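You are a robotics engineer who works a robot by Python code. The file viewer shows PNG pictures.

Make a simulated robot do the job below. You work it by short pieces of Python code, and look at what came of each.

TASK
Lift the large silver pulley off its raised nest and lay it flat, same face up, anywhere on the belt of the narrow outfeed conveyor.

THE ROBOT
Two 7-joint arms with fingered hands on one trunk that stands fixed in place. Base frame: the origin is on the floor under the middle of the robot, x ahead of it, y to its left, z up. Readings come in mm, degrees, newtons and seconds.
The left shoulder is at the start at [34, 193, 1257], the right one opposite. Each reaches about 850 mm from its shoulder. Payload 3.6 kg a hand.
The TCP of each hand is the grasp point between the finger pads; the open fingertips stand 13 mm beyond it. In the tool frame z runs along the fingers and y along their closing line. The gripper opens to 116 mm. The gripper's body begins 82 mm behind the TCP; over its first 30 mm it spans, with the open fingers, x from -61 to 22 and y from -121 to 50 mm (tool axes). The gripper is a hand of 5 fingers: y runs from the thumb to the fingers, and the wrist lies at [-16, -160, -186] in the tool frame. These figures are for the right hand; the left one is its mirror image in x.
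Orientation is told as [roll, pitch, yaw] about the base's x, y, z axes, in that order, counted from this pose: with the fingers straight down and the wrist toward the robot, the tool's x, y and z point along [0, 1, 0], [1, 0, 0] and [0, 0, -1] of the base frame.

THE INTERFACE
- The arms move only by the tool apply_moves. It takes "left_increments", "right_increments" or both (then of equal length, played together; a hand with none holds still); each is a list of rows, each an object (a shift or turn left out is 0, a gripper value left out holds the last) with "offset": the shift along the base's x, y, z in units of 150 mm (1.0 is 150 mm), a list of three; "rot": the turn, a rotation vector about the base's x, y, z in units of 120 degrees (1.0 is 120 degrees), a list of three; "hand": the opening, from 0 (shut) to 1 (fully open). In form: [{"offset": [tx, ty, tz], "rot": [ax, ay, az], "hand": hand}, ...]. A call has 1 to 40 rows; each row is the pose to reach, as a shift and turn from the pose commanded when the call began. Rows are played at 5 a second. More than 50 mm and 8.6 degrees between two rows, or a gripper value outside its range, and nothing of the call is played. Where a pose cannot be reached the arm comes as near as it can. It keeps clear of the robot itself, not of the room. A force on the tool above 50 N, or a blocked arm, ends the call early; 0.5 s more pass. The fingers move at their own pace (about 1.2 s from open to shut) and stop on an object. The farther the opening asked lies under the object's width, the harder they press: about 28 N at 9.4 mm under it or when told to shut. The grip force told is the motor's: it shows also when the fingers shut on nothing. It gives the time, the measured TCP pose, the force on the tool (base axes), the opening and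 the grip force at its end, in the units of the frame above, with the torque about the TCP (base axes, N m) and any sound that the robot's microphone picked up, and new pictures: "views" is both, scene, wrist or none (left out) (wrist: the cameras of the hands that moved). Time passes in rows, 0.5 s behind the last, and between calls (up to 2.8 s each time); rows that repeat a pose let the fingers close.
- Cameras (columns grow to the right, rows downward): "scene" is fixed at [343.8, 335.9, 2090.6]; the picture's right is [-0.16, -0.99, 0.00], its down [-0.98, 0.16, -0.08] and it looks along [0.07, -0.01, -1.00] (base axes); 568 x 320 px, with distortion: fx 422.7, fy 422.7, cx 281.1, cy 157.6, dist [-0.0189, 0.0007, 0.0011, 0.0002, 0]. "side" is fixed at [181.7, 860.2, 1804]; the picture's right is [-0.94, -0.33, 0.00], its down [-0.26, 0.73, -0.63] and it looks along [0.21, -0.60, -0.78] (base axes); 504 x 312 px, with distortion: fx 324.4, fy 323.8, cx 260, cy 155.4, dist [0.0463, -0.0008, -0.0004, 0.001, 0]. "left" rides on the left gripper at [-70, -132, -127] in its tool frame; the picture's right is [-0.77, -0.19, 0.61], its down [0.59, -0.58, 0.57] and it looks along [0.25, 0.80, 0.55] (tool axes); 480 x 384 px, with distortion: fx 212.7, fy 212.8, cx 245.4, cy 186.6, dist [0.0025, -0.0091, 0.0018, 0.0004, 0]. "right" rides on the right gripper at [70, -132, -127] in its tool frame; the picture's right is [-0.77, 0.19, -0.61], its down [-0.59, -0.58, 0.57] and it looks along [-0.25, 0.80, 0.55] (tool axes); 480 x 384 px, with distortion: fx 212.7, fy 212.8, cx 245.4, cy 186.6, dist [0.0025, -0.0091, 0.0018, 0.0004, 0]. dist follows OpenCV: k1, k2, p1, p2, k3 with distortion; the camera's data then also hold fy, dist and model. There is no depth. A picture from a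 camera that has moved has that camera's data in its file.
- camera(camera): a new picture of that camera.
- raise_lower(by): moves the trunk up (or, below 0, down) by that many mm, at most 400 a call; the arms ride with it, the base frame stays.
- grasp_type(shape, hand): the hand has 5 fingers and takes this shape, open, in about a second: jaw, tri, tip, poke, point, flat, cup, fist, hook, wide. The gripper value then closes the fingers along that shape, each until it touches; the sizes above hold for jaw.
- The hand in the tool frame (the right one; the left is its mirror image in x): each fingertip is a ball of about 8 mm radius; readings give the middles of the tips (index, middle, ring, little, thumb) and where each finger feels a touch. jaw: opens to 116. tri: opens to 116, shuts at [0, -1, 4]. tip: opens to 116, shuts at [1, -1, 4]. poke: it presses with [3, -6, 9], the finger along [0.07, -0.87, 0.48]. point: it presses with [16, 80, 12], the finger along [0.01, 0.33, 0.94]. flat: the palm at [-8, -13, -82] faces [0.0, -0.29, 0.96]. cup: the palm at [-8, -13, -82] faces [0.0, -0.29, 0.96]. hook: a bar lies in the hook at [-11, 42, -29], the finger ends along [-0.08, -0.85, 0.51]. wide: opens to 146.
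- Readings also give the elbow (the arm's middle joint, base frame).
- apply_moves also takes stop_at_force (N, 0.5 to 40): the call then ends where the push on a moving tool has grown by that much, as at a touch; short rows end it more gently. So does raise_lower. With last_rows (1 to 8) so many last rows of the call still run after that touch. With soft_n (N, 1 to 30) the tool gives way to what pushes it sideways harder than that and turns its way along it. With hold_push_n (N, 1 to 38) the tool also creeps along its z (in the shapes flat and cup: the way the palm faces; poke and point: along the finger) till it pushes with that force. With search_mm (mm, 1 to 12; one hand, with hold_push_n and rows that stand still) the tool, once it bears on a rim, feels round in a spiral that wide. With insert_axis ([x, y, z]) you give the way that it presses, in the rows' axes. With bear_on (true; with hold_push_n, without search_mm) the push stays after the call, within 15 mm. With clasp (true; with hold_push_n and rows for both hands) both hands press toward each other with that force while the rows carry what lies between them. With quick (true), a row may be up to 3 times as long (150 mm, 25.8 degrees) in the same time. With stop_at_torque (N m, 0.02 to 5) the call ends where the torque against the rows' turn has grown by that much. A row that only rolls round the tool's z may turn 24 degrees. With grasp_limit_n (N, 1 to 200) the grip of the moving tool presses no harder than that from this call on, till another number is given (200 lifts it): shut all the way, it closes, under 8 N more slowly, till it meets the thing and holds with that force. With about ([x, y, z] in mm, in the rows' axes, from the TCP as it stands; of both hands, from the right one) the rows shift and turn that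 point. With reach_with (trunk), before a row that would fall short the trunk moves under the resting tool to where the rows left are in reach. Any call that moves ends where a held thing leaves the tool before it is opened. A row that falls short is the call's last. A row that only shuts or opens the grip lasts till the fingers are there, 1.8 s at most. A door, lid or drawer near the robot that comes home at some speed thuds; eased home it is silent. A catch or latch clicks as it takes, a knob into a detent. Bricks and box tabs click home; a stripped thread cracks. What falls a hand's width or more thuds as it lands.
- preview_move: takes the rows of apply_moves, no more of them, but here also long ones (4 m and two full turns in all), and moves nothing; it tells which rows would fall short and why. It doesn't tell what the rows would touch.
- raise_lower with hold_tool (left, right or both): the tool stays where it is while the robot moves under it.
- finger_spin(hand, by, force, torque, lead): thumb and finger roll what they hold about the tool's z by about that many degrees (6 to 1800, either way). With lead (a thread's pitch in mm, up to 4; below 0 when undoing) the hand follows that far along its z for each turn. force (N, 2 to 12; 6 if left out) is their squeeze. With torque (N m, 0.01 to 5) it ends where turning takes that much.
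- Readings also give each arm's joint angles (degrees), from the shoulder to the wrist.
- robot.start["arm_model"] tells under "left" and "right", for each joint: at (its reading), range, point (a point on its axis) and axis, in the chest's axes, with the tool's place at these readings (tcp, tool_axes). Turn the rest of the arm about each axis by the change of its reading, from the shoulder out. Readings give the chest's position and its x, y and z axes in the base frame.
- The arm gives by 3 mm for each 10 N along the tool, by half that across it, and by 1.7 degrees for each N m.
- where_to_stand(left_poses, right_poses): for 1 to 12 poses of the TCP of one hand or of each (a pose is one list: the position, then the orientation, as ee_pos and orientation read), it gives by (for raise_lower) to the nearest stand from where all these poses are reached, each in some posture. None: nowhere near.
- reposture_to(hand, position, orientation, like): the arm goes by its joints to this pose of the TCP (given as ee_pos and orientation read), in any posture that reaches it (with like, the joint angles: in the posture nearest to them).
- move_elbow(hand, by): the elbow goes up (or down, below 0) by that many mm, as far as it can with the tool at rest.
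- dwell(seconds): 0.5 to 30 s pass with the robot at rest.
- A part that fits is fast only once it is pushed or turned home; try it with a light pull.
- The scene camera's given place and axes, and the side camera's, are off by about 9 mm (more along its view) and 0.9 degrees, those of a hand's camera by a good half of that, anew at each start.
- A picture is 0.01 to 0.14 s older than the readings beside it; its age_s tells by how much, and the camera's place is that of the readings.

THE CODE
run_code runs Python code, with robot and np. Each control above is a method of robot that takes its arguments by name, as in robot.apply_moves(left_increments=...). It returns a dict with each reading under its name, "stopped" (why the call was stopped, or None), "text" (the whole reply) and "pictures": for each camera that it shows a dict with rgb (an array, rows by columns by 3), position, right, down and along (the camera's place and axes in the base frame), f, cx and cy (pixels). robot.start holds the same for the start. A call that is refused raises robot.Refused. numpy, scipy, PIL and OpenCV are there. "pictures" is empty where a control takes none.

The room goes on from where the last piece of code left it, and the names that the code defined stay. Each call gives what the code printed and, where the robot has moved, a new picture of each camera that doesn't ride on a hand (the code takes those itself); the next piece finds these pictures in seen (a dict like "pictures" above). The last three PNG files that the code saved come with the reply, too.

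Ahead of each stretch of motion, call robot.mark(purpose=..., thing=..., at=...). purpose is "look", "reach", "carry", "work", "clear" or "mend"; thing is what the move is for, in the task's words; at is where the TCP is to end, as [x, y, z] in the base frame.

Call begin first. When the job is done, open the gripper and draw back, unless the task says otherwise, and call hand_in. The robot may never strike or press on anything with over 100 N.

Request:
begin()

```text
The code runs in /workdir/runs/start0.
clock: 0.0
left_ee_pos: [376.6, 465.8, 1214.9]
left_orientation: [-0.1, 0.0, 0.0]
left_ft_force: [0.6, 0.1, 0.4]
left_ft_torque: [0.02, -0.03, 0.02]
left_grip_width: 115.9
left_finger_force: 0.0
left_shape: jaw
left_fingertips: [[-8.9, 66.4, 5.4], [9.7, 66.2, 5.0], [27.7, 66.2, 0.3], [44.3, 66.3, -19.7], [0.4, -67.1, 4.0]]
left_joint angles: [-4.5, 71.1, 55.8, 115.3, 81.0, -93.6, 8.6]
left_elbow: [33.0, 495.5, 1179.4]
right_ee_pos: [597.3, 31.9, 1249.6]
right_orientation: [0.1, 0.1, 0.1]
right_ft_force: [-0.1, 0.4, 0.3]
right_ft_torque: [0.0, 0.0, -0.02]
right_grip_width: 115.6
right_finger_force: 0.2
right_shape: jaw
right_fingertips: [[9.1, 65.9, 4.9], [-10.1, 66.2, 5.0], [-28.2, 65.8, -0.2], [-43.7, 65.8, -20.0], [0.2, -66.5, 4.0]]
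right_joint angles: [91.0, 30.8, -44.8, 91.6, 44.9, -101.7, 62.7]
right_elbow: [363.4, -226.9, 1300.5]
trunk travel left (down, up): [-450.0, 312.0]
chest position: [15.0, 0.5, 1257.7]
chest axes: [[0.9987, 0.0, -0.0511], [0.0, 1.0, -0.0005], [0.0511, 0.0005, 0.9987]]
at 0 s; pictures: scene, side
```

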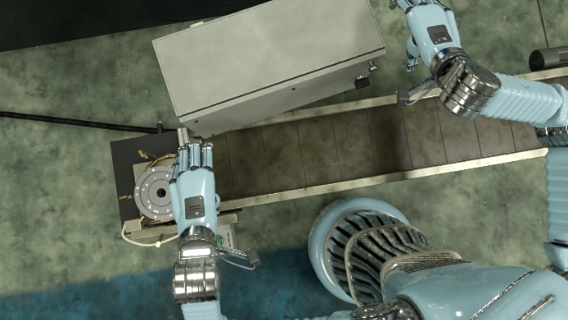

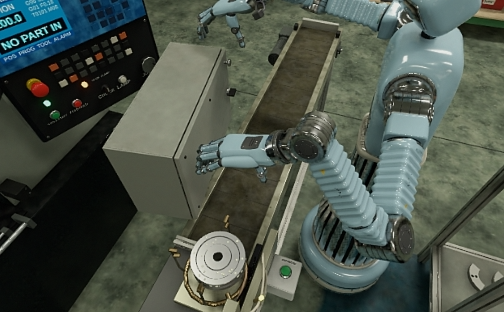

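```python
from PIL import Image
import cv2
print(robot.start.keys())
print(robot.start['arm_model'])
P=robot.start['pictures']
for k,v in P.items():
    print(k,{a:b for a,b in v.items() if a!='rgb'})
def save(im,name,s=3,box=None):
    a=im
    if box: a=a[box[1]:box[3],box[0]:box[2]]
    Image.fromarray(cv2.resize(a,None,fx=s,fy=s,interpolation=cv2.INTER_CUBIC)).save(name)
save(P['scene']['rgb'],'scene.png')
save(P['side']['rgb'],'side.png')
r=robot.camera(camera='left')
L0=r['pictures']['left']
print({a:b for a,b in L0.items() if a!='rgb'})
save(L0['rgb'],'left.png',2)
```

```text
dict_keys(['stopped', 'text', 'clock', 'left_ee_pos', 'left_orientation', 'left_ft_force', 'left_ft_torque', 'left_grip_width', 'left_finger_force', 'left_shape', 'left_fingertips', 'left_joint angles', 'left_elbow', 'right_ee_pos', 'right_orientation', 'right_ft_force', 'right_ft_torque', 'right_grip_width', 'right_finger_force', 'right_shape', 'right_fingertips', 'right_joint angles', 'right_elbow', 'trunk travel left (down, up)', 'chest position', 'chest axes', 'pictures', 'arm_model'])
{'left': {'at': [-4.47, 71.15, 55.79, 115.26, 81.05, -93.59, 8.62], 'range': [[-66.0, 170.0], [-23.0, 147.0], [-147.0, 147.0], [2.0, 144.0], [-164.0, 164.0], [-115.0, 115.0], [-172.0, 172.0]], 'point': [[19.6, 124.0, 0.1], [18.0, 192.0, 0.2], [13.7, 280.6, -29.9], [21.6, 495.3, -78.4], [80.8, 510.0, -3.4], [193.1, 480.6, 154.3], [235.8, 480.6, 119.6]], 'axis': [[0.0001, -0.9552, -0.296], [0.997, 0.0231, -0.0741], [0.0457, -0.946, 0.321], [0.7893, -0.1628, -0.5921], [-0.5733, 0.15, -0.8055], [-0.0944, -0.9886, -0.1169], [-0.7764, -0.0004, 0.6303]], 'slides': [False, False, False, False, False, False, False], 'tcp': [362.5, 464.5, -23.6], 'tool_axes': [[-0.0001, 1.0, 0.0005], [0.9987, 0.0, 0.0511], [0.0511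, 0.0005, -0.9987]]}, 'right': {'at': [91.03, 30.78, -44.8, 91.6, 44.93, -101.65, 62.72], 'range': [[-66.0, 170.0], [-23.0, 147.0], [-147.0, 147.0], [2.0, 144.0], [-164.0, 164.0], [-115.0, 115.0], [-172.0, 172.0]], 'point': [[19.6, -125.1, 0.0], [39.7, -187.1, 19.5], [130.6, -207.7, 27.6], [347.3, -230.4, 60.4], [387.4, -155.8, 107.2], [411.9, 14.6, 200.4], [454.6, 14.7, 165.7]], 'axis': [[-0.0001, -0.9555, 0.2951], [0.0182, -0.295, -0.9553], [0.9718, -0.2194, 0.0863], [-0.1796, -0.452, 0.8737], [0.1254, 0.8704, 0.4761], [0.5618, -0.4579, 0.689], [0.7755, 0.0015, -0.6313]], 'slides': [False, False, False, False, False, False, False], 'tcp': [581.1, 31.2, 22.3], 'tool_axes': [[-0.0016, 1.0, 0.0005], [0.9988, 0.0016, 0.0497], [0.0497, 0.0006, -0.9988]]}}
scene {'position': array([ 343.8,  335.9, 2090.6]), 'right': array([-0.164 , -0.9865,  0.    ]), 'down': array([-0.9837,  0.1635, -0.0753]), 'along': array([ 0.0743, -0.0123, -0.9972]), 'f': 422.7, 'cx': 281.1, 'cy': 157.6, 'fy': 422.7, 'dist': array([-0.0189,  0.0007,  0.0011,  0.0002,  0.    ]), 'model': 'radial', 'age_s': 0.088}
right {'position': array([ 465.8,  104. , 1377.3]), 'right': array([ 0.1904, -0.7683,  0.6111]), 'down': array([-0.5754, -0.5917, -0.5646]), 'along': array([ 0.7954, -0.2441, -0.5548]), 'f': 212.7, 'cx': 245.4, 'cy': 186.6, 'fy': 212.8, 'dist': array([ 0.0025, -0.0091,  0.0018,  0.0004,  0.    ]), 'model': 'radial', 'age_s': 0.074}
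left {'position': array([ 243.9,  397.1, 1342. ]), 'right': array([-0.1865, -0.7695, -0.6109]), 'down': array([-0.5766,  0.5892, -0.566 ]), 'along': array([ 0.7955,  0.2467, -0.5536]), 'f': 212.7, 'cx': 245.4, 'cy': 186.6, 'fy': 212.8, 'dist': array([ 0.0025, -0.0091,  0.0018,  0.0004,  0.    ]), 'model': 'radial', 'age_s': 0.07}
side {'position': array([ 181.7,  860.2, 1804. ]), 'right': array([-0.9437, -0.3308,  0.    ]), 'down': array([-0.2566,  0.7321, -0.631 ]), 'along': array([ 0.2088, -0.5955, -0.7758]), 'f': 324.4, 'cx': 260.0, 'cy': 155.4, 'fy': 323.8, 'dist': array([ 0.0463, -0.0008, -0.0004,  0.001 ,  0.    ]), 'model': 'radial', 'age_s': 0.081}
{'position': array([ 243.9,  397.1, 1342. ]), 'right': array([-0.1865, -0.7695, -0.6109]), 'down': array([-0.5766,  0.5892, -0.566 ]), 'along': array([ 0.7955,  0.2467, -0.5536]), 'f': 212.7, 'cx': 245.4, 'cy': 186.6, 'fy': 212.8, 'dist': array([ 0.0025, -0.0091,  0.0018,  0.0004,  0.    ]), 'model': 'radial', 'age_s': 0.07}
at 0 s; pictures: scene.png, side.png, left.png
```

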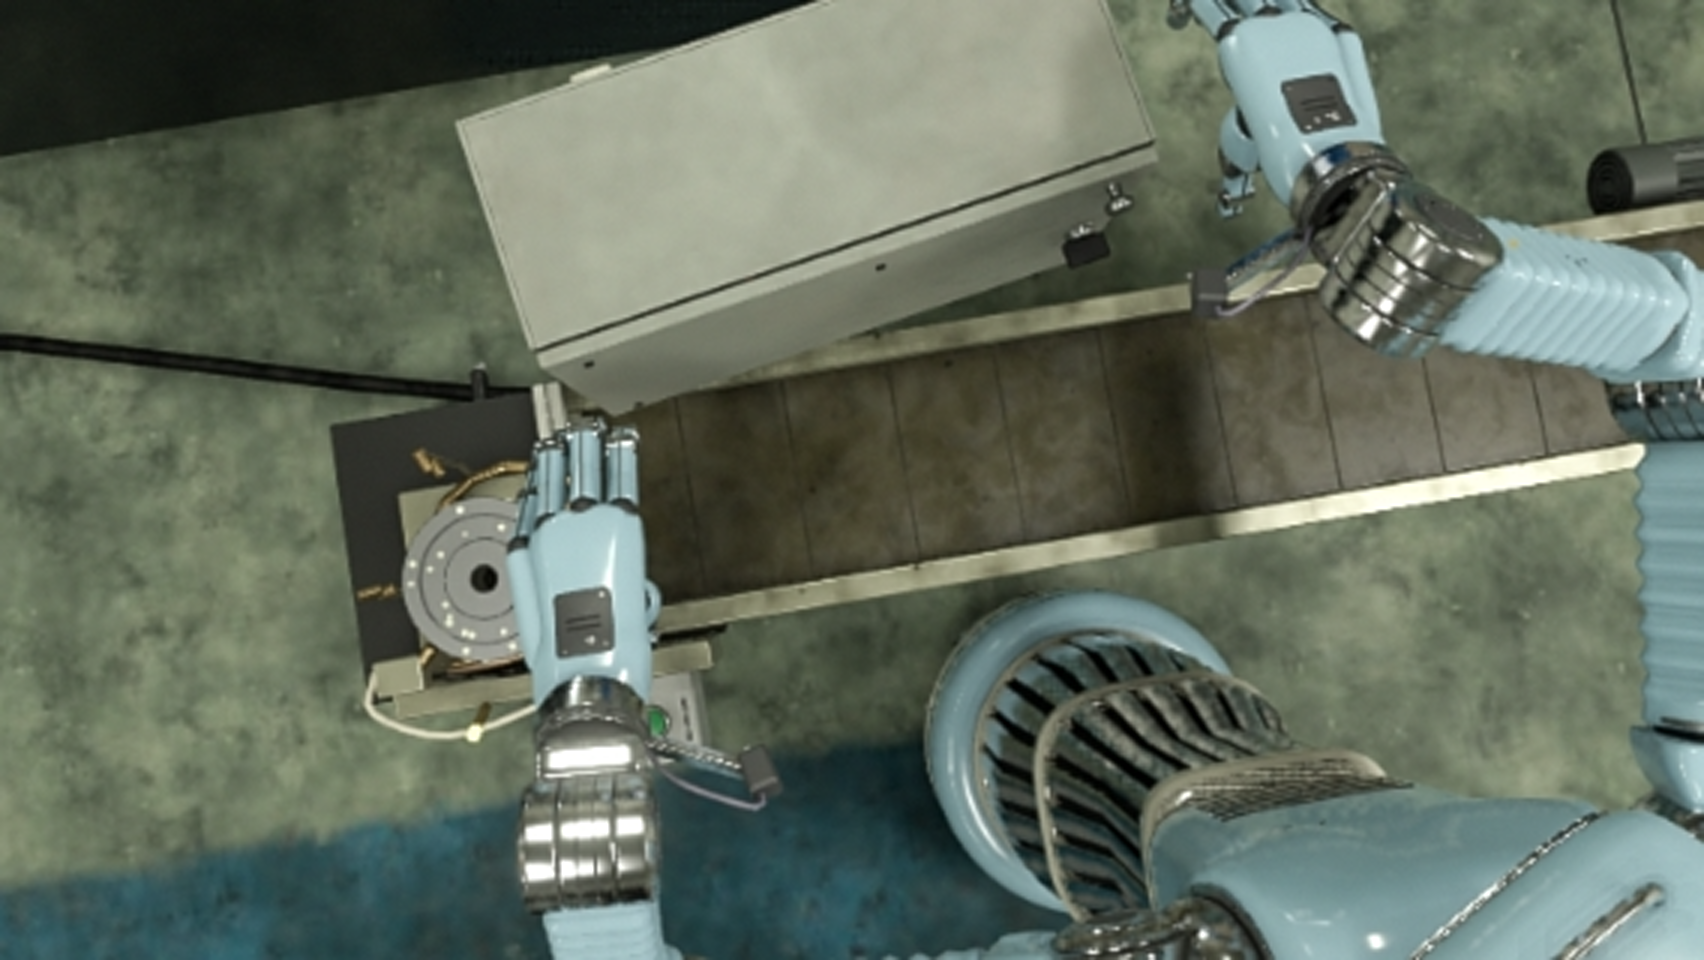

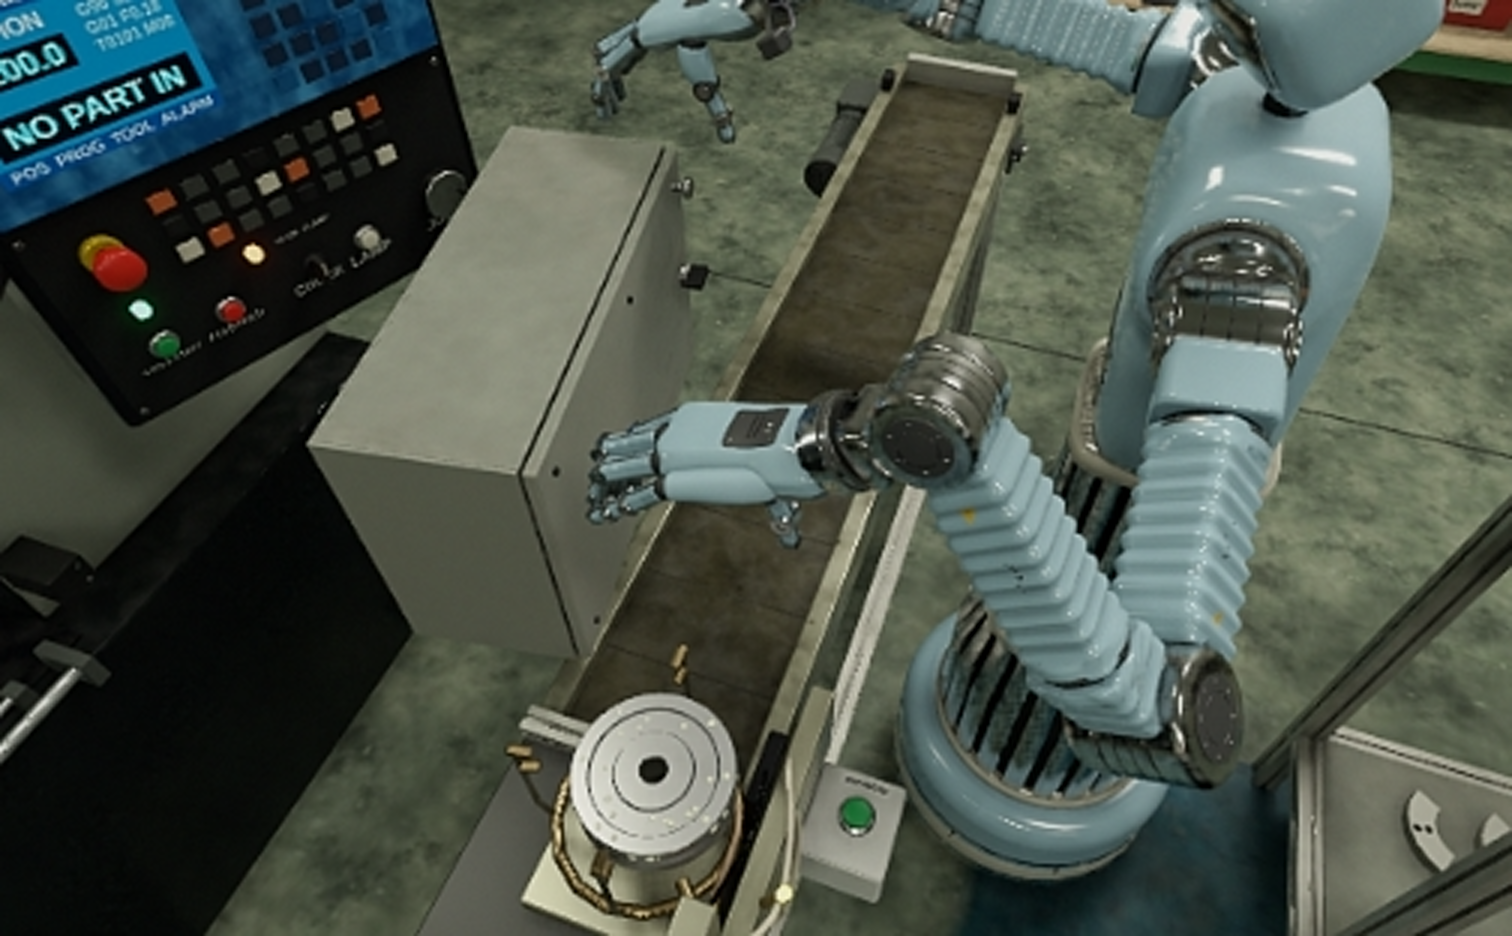

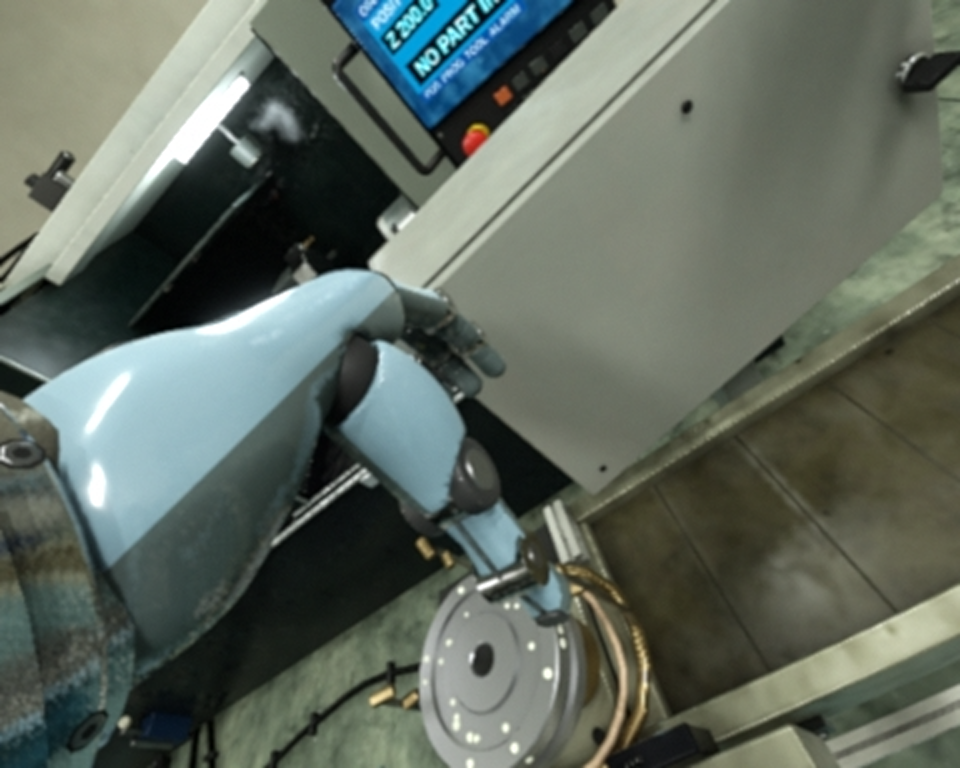

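```python
save(P['scene']['rgb'],'scene.png',8,(100,110,250,260))
save(P['side']['rgb'],'side.png',9,(150,200,310,312))
save(L0['rgb'],'left.png',6,(170,230,370,384))
```

```text
at 0 s; pictures: scene.png, side.png, left.png
```

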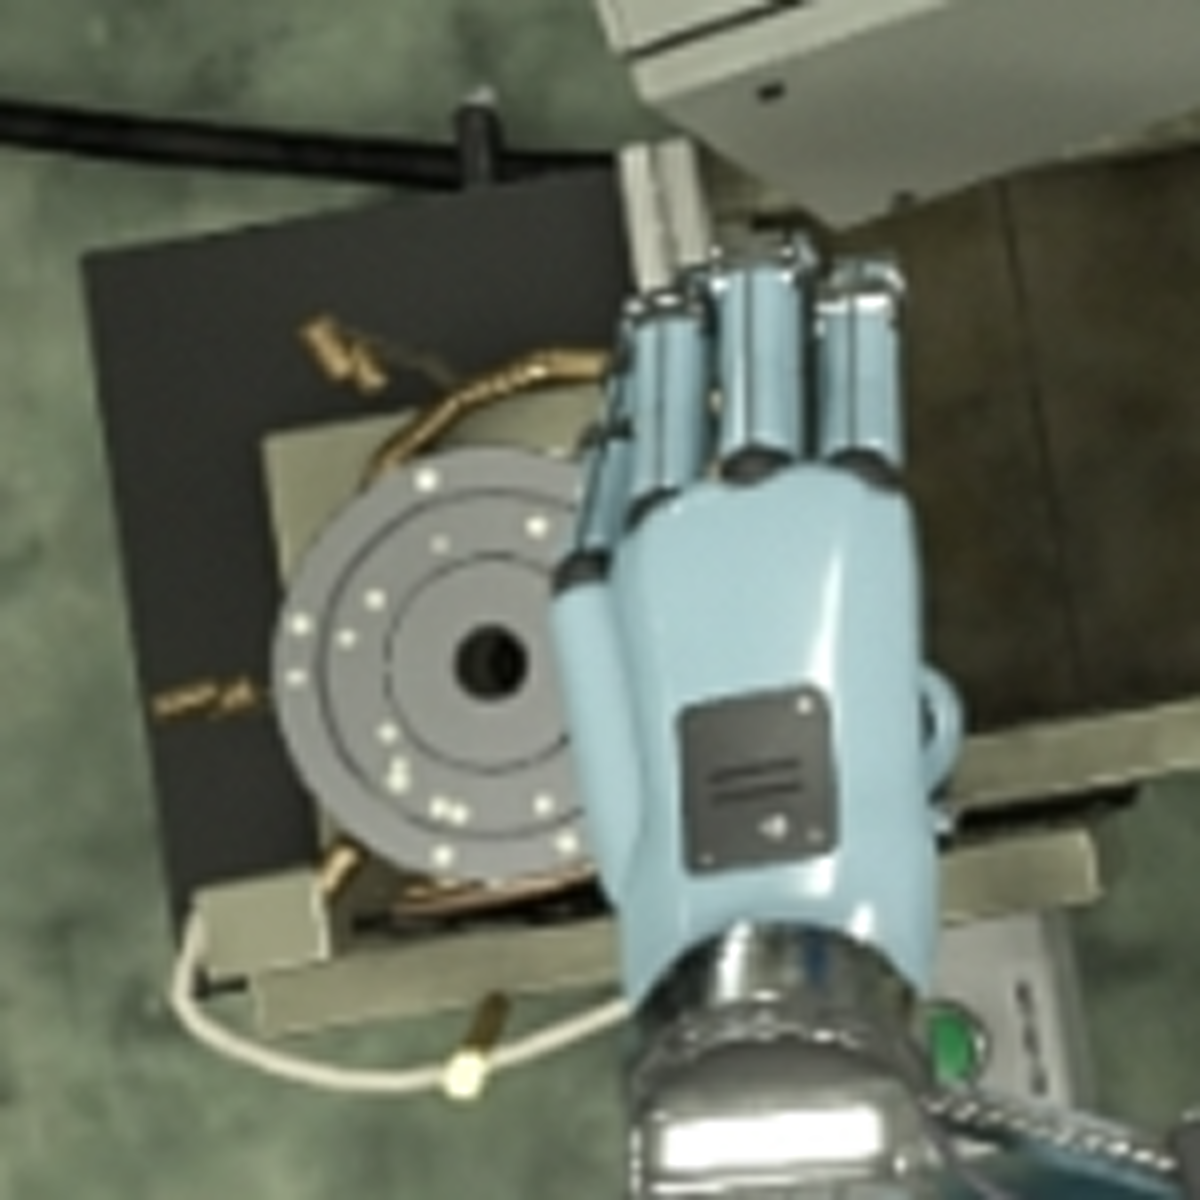

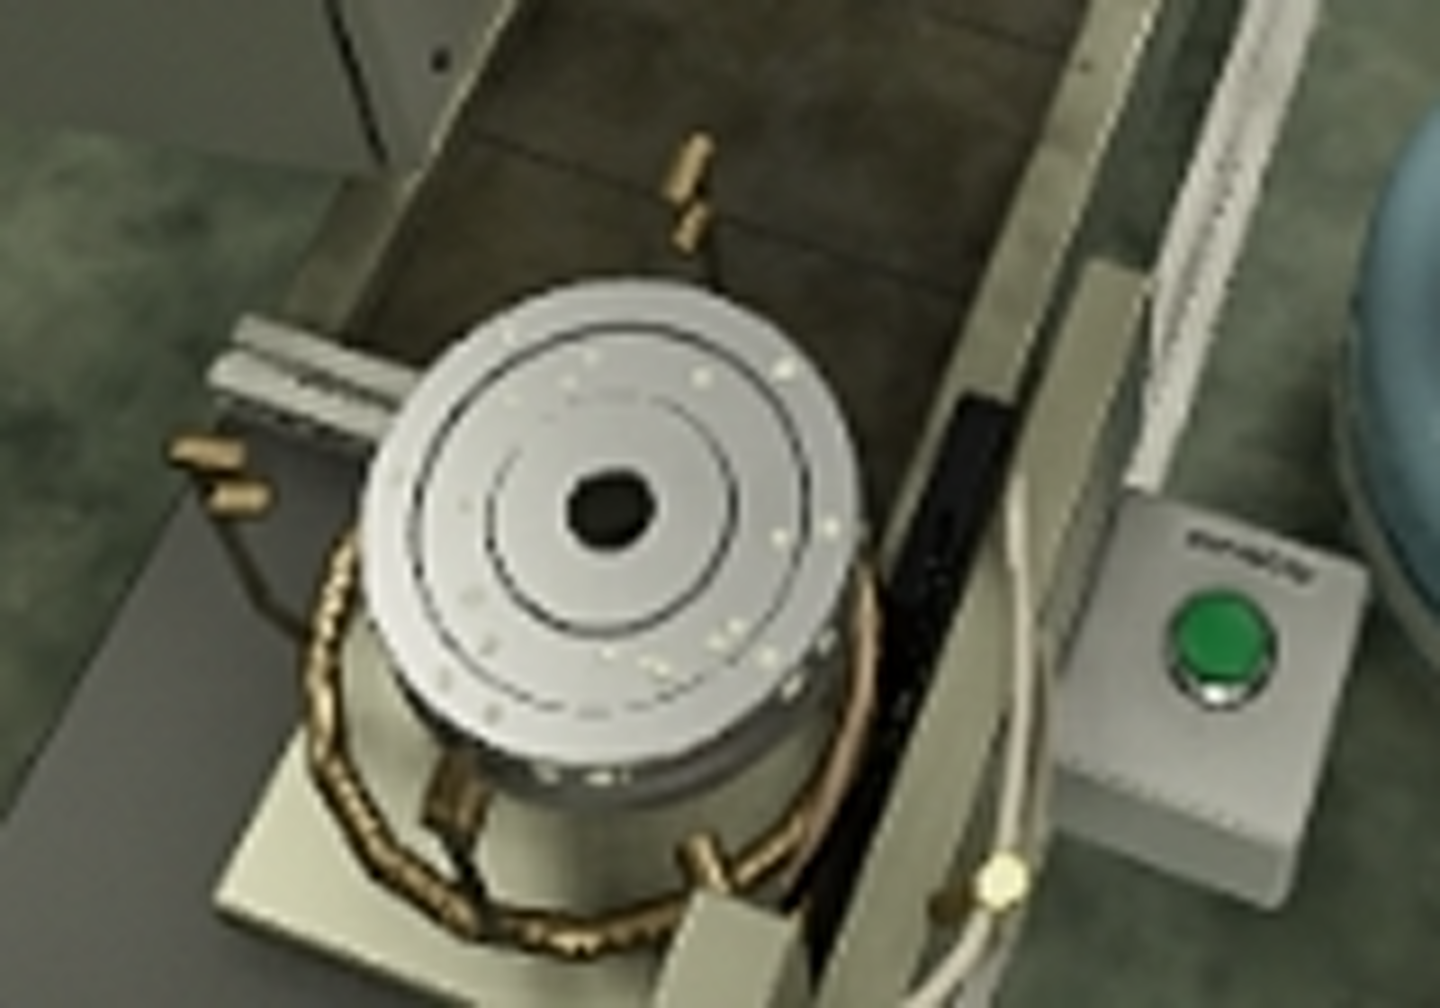

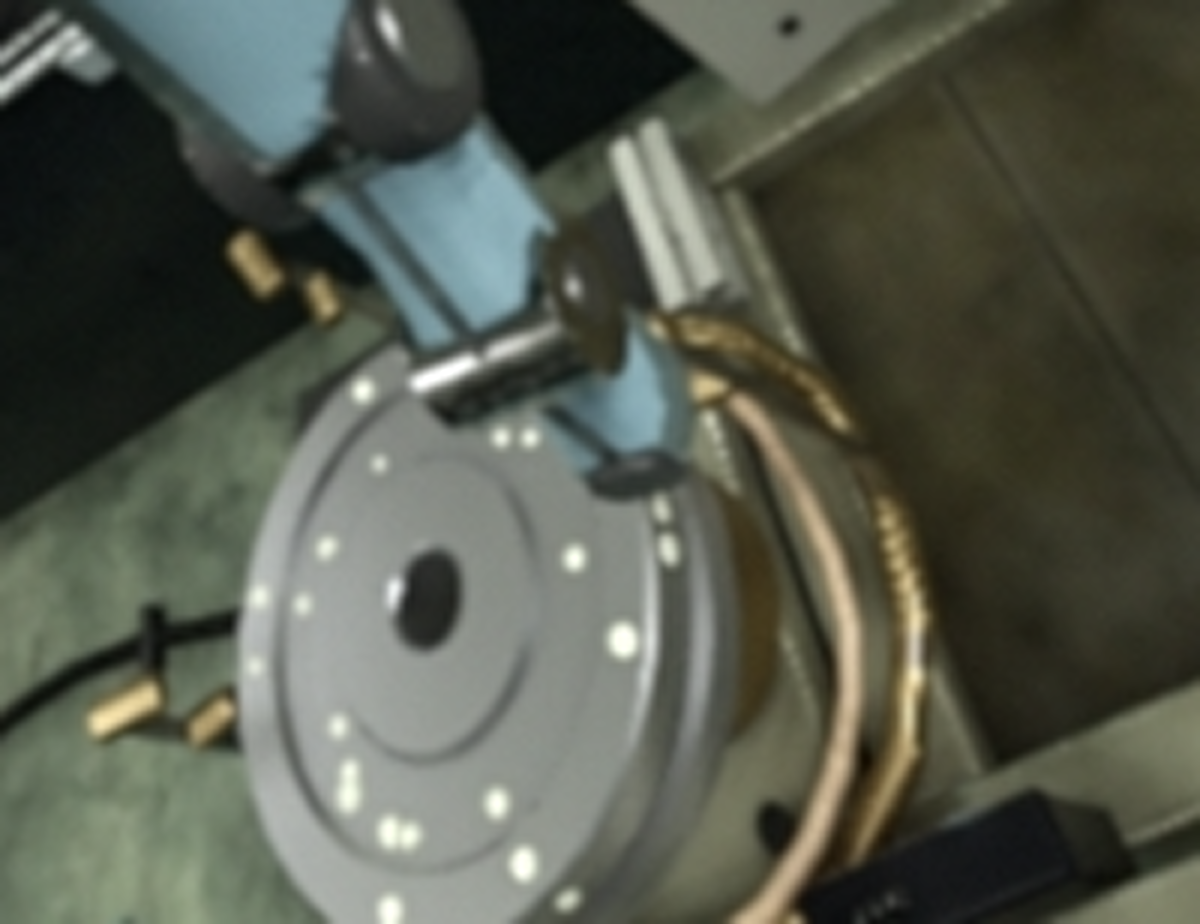

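```python
def Kd(c): return np.array([[c['f'],0,c['cx']],[0,c.get('fy',c['f']),c['cy']],[0,0,1.]]), np.array(c['dist'],float)
def Rm(c):
    R=np.array([c['right'],c['down'],c['along']],float); u,s,vt=np.linalg.svd(R); return u@vt
def ray(c,uv):
    K,d=Kd(c); p=cv2.undistortPoints(np.array([[uv]],float),K,d)[0,0]
    v=Rm(c).T@np.array([p[0],p[1],1.]); return np.array(c['position'],float),v/np.linalg.norm(v)
def proj(c,X):
    K,d=Kd(c); X=np.atleast_2d(X).astype(float); Y=(X-c['position'])@Rm(c).T
    return cv2.projectPoints(Y,np.zeros(3),np.zeros(3),K,d)[0][:,0]
def tri(*obs):
    A=np.zeros((3,3));b=np.zeros(3);rs=[]
    for c,uv in obs:
        o,v=ray(c,uv);M=np.eye(3)-np.outer(v,v);A+=M;b+=M@o;rs.append((o,M))
    X=np.linalg.solve(A,b); return X.round(1),[round(float(np.linalg.norm(M@(X-o))),1) for o,M in rs]
def onz(c,uv,z):
    o,v=ray(c,uv); return (o+v*(z-o[2])/v[2]).round(1)
SC=P['scene'];SD=P['side']
def zp(x,y,s,x0,y0): return (x0+(x+.5)/s-.5,y0+(y+.5)/s-.5)
sc=lambda x,y:(SC,zp(x,y,8,100,110))
sd=lambda x,y:(SD,zp(x,y,9,150,200))
lf=lambda x,y:(L0,zp(x,y,6,170,230))
sc3=lambda x,y:(SC,zp(x,y,3,0,0))
sd3=lambda x,y:(SD,zp(x,y,3,0,0))
lf2=lambda x,y:(L0,zp(x,y,2,0,0))
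print('bore',tri(sc(491,662),sd(610,510),lf(428,598)),tri(sc(491,662),sd(610,510)),tri(sd(610,510),lf(428,598)),tri(sc(491,662),lf(428,598)))
print('nozzle far', tri(sc(330,347),sd(208,453),lf(256,265)))
print('nozzle far2', tri(sc(368,374),sd(240,497),lf(322,297)))
print('nozzle left', tri(sc(185,703),lf(125,710)))
print('green btn', tri(sc(950,1045),sd(1220,638)))
print('cab screw top', tri(sc3(588,364),sd3(555,471)))
print('cab screw bot', tri(sc(903,200),sd(440,60),lf(790,25)))
print('cab screw mid', tri(sc3(880,267),sd3(630,300),lf2(686,106)))
print('cab corner', tri(sc3(456,123),sd3(308,445)))
print('cab corner', tri(sc3(541,366),sd3(524,477)))
print('profile end', tri(sc(660,143),sd(228,345),lf(636,133)))
print('light', tri(sc(463,1077),sd(1002,880)))
print('plate corner', tri(sc(265,437),sd(215,900)))
```

```text
bore (array([ 380.2,  615. , 1050.3]), [13.8, 7.3, 8.1]) (array([ 377.9,  618.5, 1076. ]), [6.9, 6.9]) (array([ 377.5,  607.3, 1047.9]), [1.0, 1.0]) (array([ 389.9,  636.1, 1012.2]), [4.1, 4.1])
nozzle far (array([ 480.4,  643.3, 1072.6]), [14.0, 8.6, 7.1])
nozzle far2 (array([ 476.3,  641.6, 1045.1]), [13.1, 7.0, 7.5])
nozzle left (array([ 391.1,  725.3, 1040.4]), [2.6, 2.6])
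green btn (array([228.2, 531.4, 893.7]), [5.1, 5.1])
cab screw top (array([ 503.4,  482.6, 1231.8]), [8.0, 8.0])
cab screw bot (array([507.5, 477.6, 992.3]), [13.9, 6.4, 8.2])
cab screw mid (array([ 540.9,  269.4, 1212.5]), [10.6, 6.4, 4.6])
cab corner (array([ 672.1,  538.9, 1260.1]), [10.8, 10.8])
cab corner (array([ 505.4,  510.5, 1256.3]), [5.0, 5.0])
profile end (array([549.8, 565.2, 931.1]), [15.0, 8.0, 7.9])
light (array([ 256.1,  658. , 1035. ]), [5.2, 5.2])
plate corner (array([467.5, 714.3, 958.9]), [9.3, 9.3])
at 0 s; pictures: none, as the robot has not moved
```

```python
from scipy.spatial.transform import Rotation as Rot
R0=np.array([[0,1,0],[1,0,0],[0,0,-1.]]).T
def Rtool(o): return Rot.from_euler('xyz',o,degrees=True).as_matrix()@R0
def tips(r,h): return np.array(r[h+'_ee_pos'])+np.array(r[h+'_fingertips'])@Rtool(r[h+'_orientation']).T
def avg(cam,n=8):
    ps=[robot.camera(camera=cam)['pictures'][cam] for i in range(n)]
    c=dict(ps[0]); c['rgb']=np.mean([p['rgb'] for p in ps],0).round().astype(np.uint8); return c
SCa=avg('scene');SDa=avg('side');La=avg('left');Ra=avg('right')
def over(c,pts,name,s=4,box=None,col=(255,0,0),rad=3,ret=False):
    a=c['rgb']; 
    if box is None: box=(0,0,a.shape[1],a.shape[0])
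    im=cv2.resize(a[box[1]:box[3],box[0]:box[2]],None,fx=s,fy=s,interpolation=cv2.INTER_CUBIC)
    if len(pts):
      for u in proj(c,pts):
        if np.all(np.abs(u)<5000): cv2.circle(im,(int(round((u[0]-box[0]+.5)*s-.5)),int(round((u[1]-box[1]+.5)*s-.5))),rad,col,-1)
    if ret: return im
    Image.fromarray(im).save(name)
S=robot.start
T=np.vstack([tips(S,'left'),tips(S,'right'),La['position'],Ra['position']])
over(SCa,T,'scene.png',3);over(SDa,T,'side.png',7,(170,0,330,200));
Image.fromarray(np.hstack([over(La,T[:5],'',2,ret=True),over(Ra,T[5:10],'',2,ret=True)])).save('left.png')
print('clock',robot.camera(camera='left')['clock'] if 'clock' in robot.camera(camera='left') else None)
```

```text
clock None
at 0 s; pictures: scene.png, side.png, left.png
```

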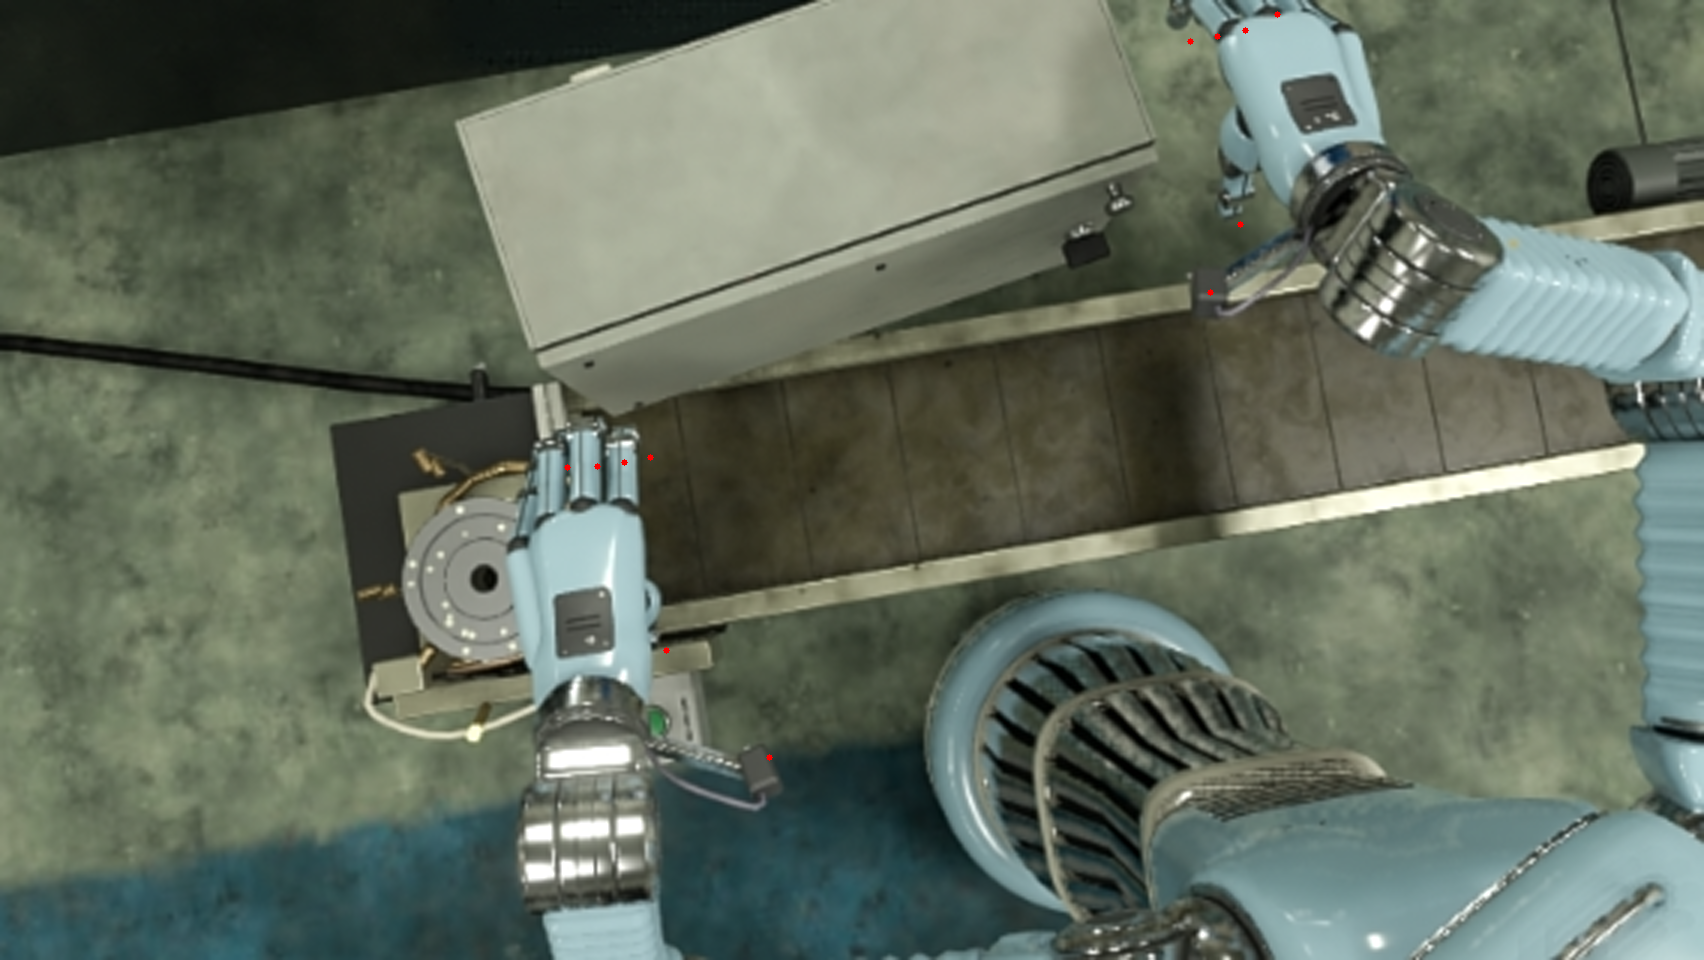

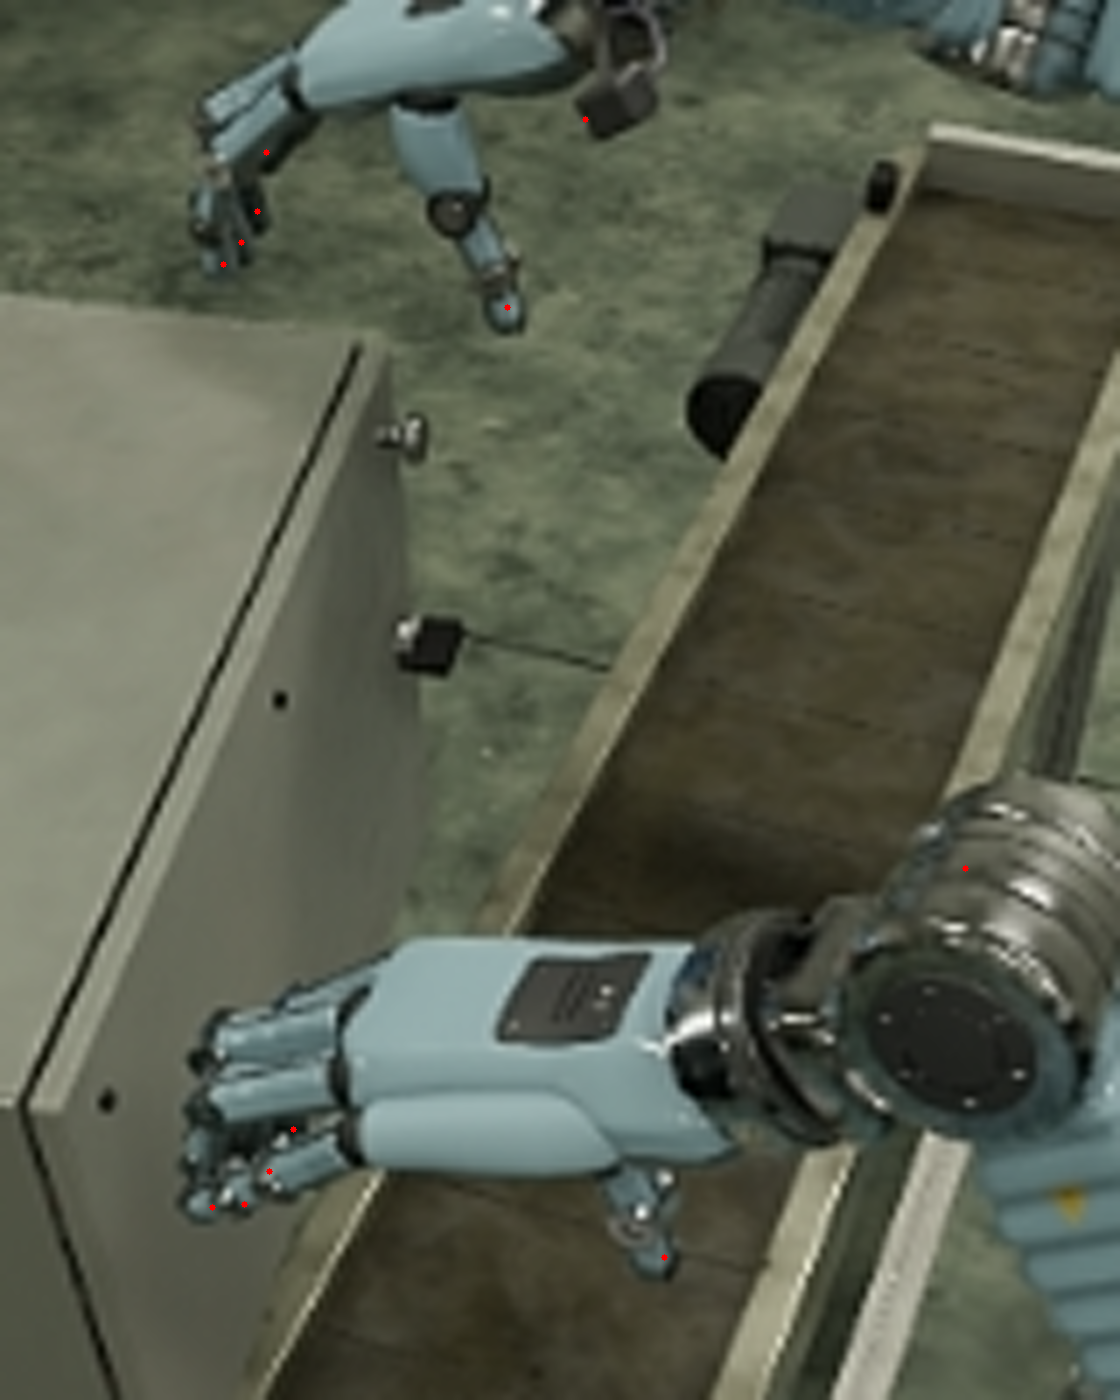

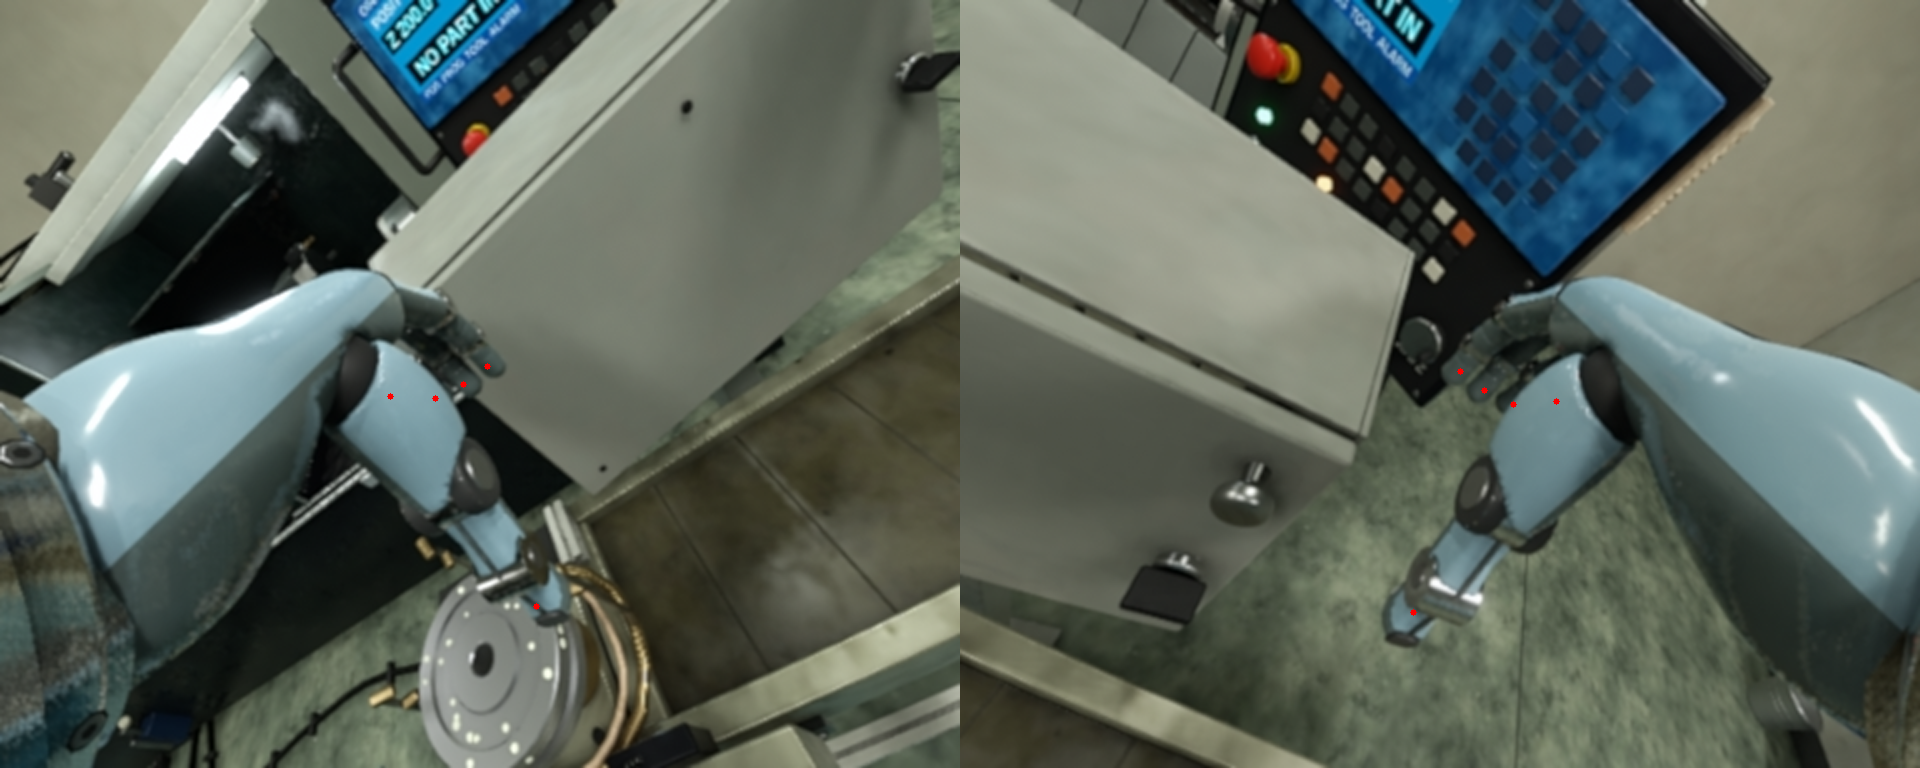

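```python
def grid(c,box,s,name,gam=0.7,step=10,pts=None):
    a=c['rgb'][box[1]:box[3],box[0]:box[2]]
    a=(255*(a/255.)**gam).astype(np.uint8)
    im=cv2.resize(a,None,fx=s,fy=s,interpolation=cv2.INTER_CUBIC)
    if pts is not None:
      for u in proj(c,pts):
        if np.all(np.abs(u)<5000): cv2.circle(im,(int(round((u[0]-box[0]+.5)*s-.5)),int(round((u[1]-box[1]+.5)*s-.5))),2,(255,0,0),-1)
    Image.fromarray(im).save(name)
grid(SCa,(160,40,440,250),6,'scene.png')
grid(SDa,(160,100,340,280),8,'side.png')
grid(La,(230,100,480,384),5,'left.png')
```

```text
at 0 s; pictures: scene.png, side.png, left.png
```

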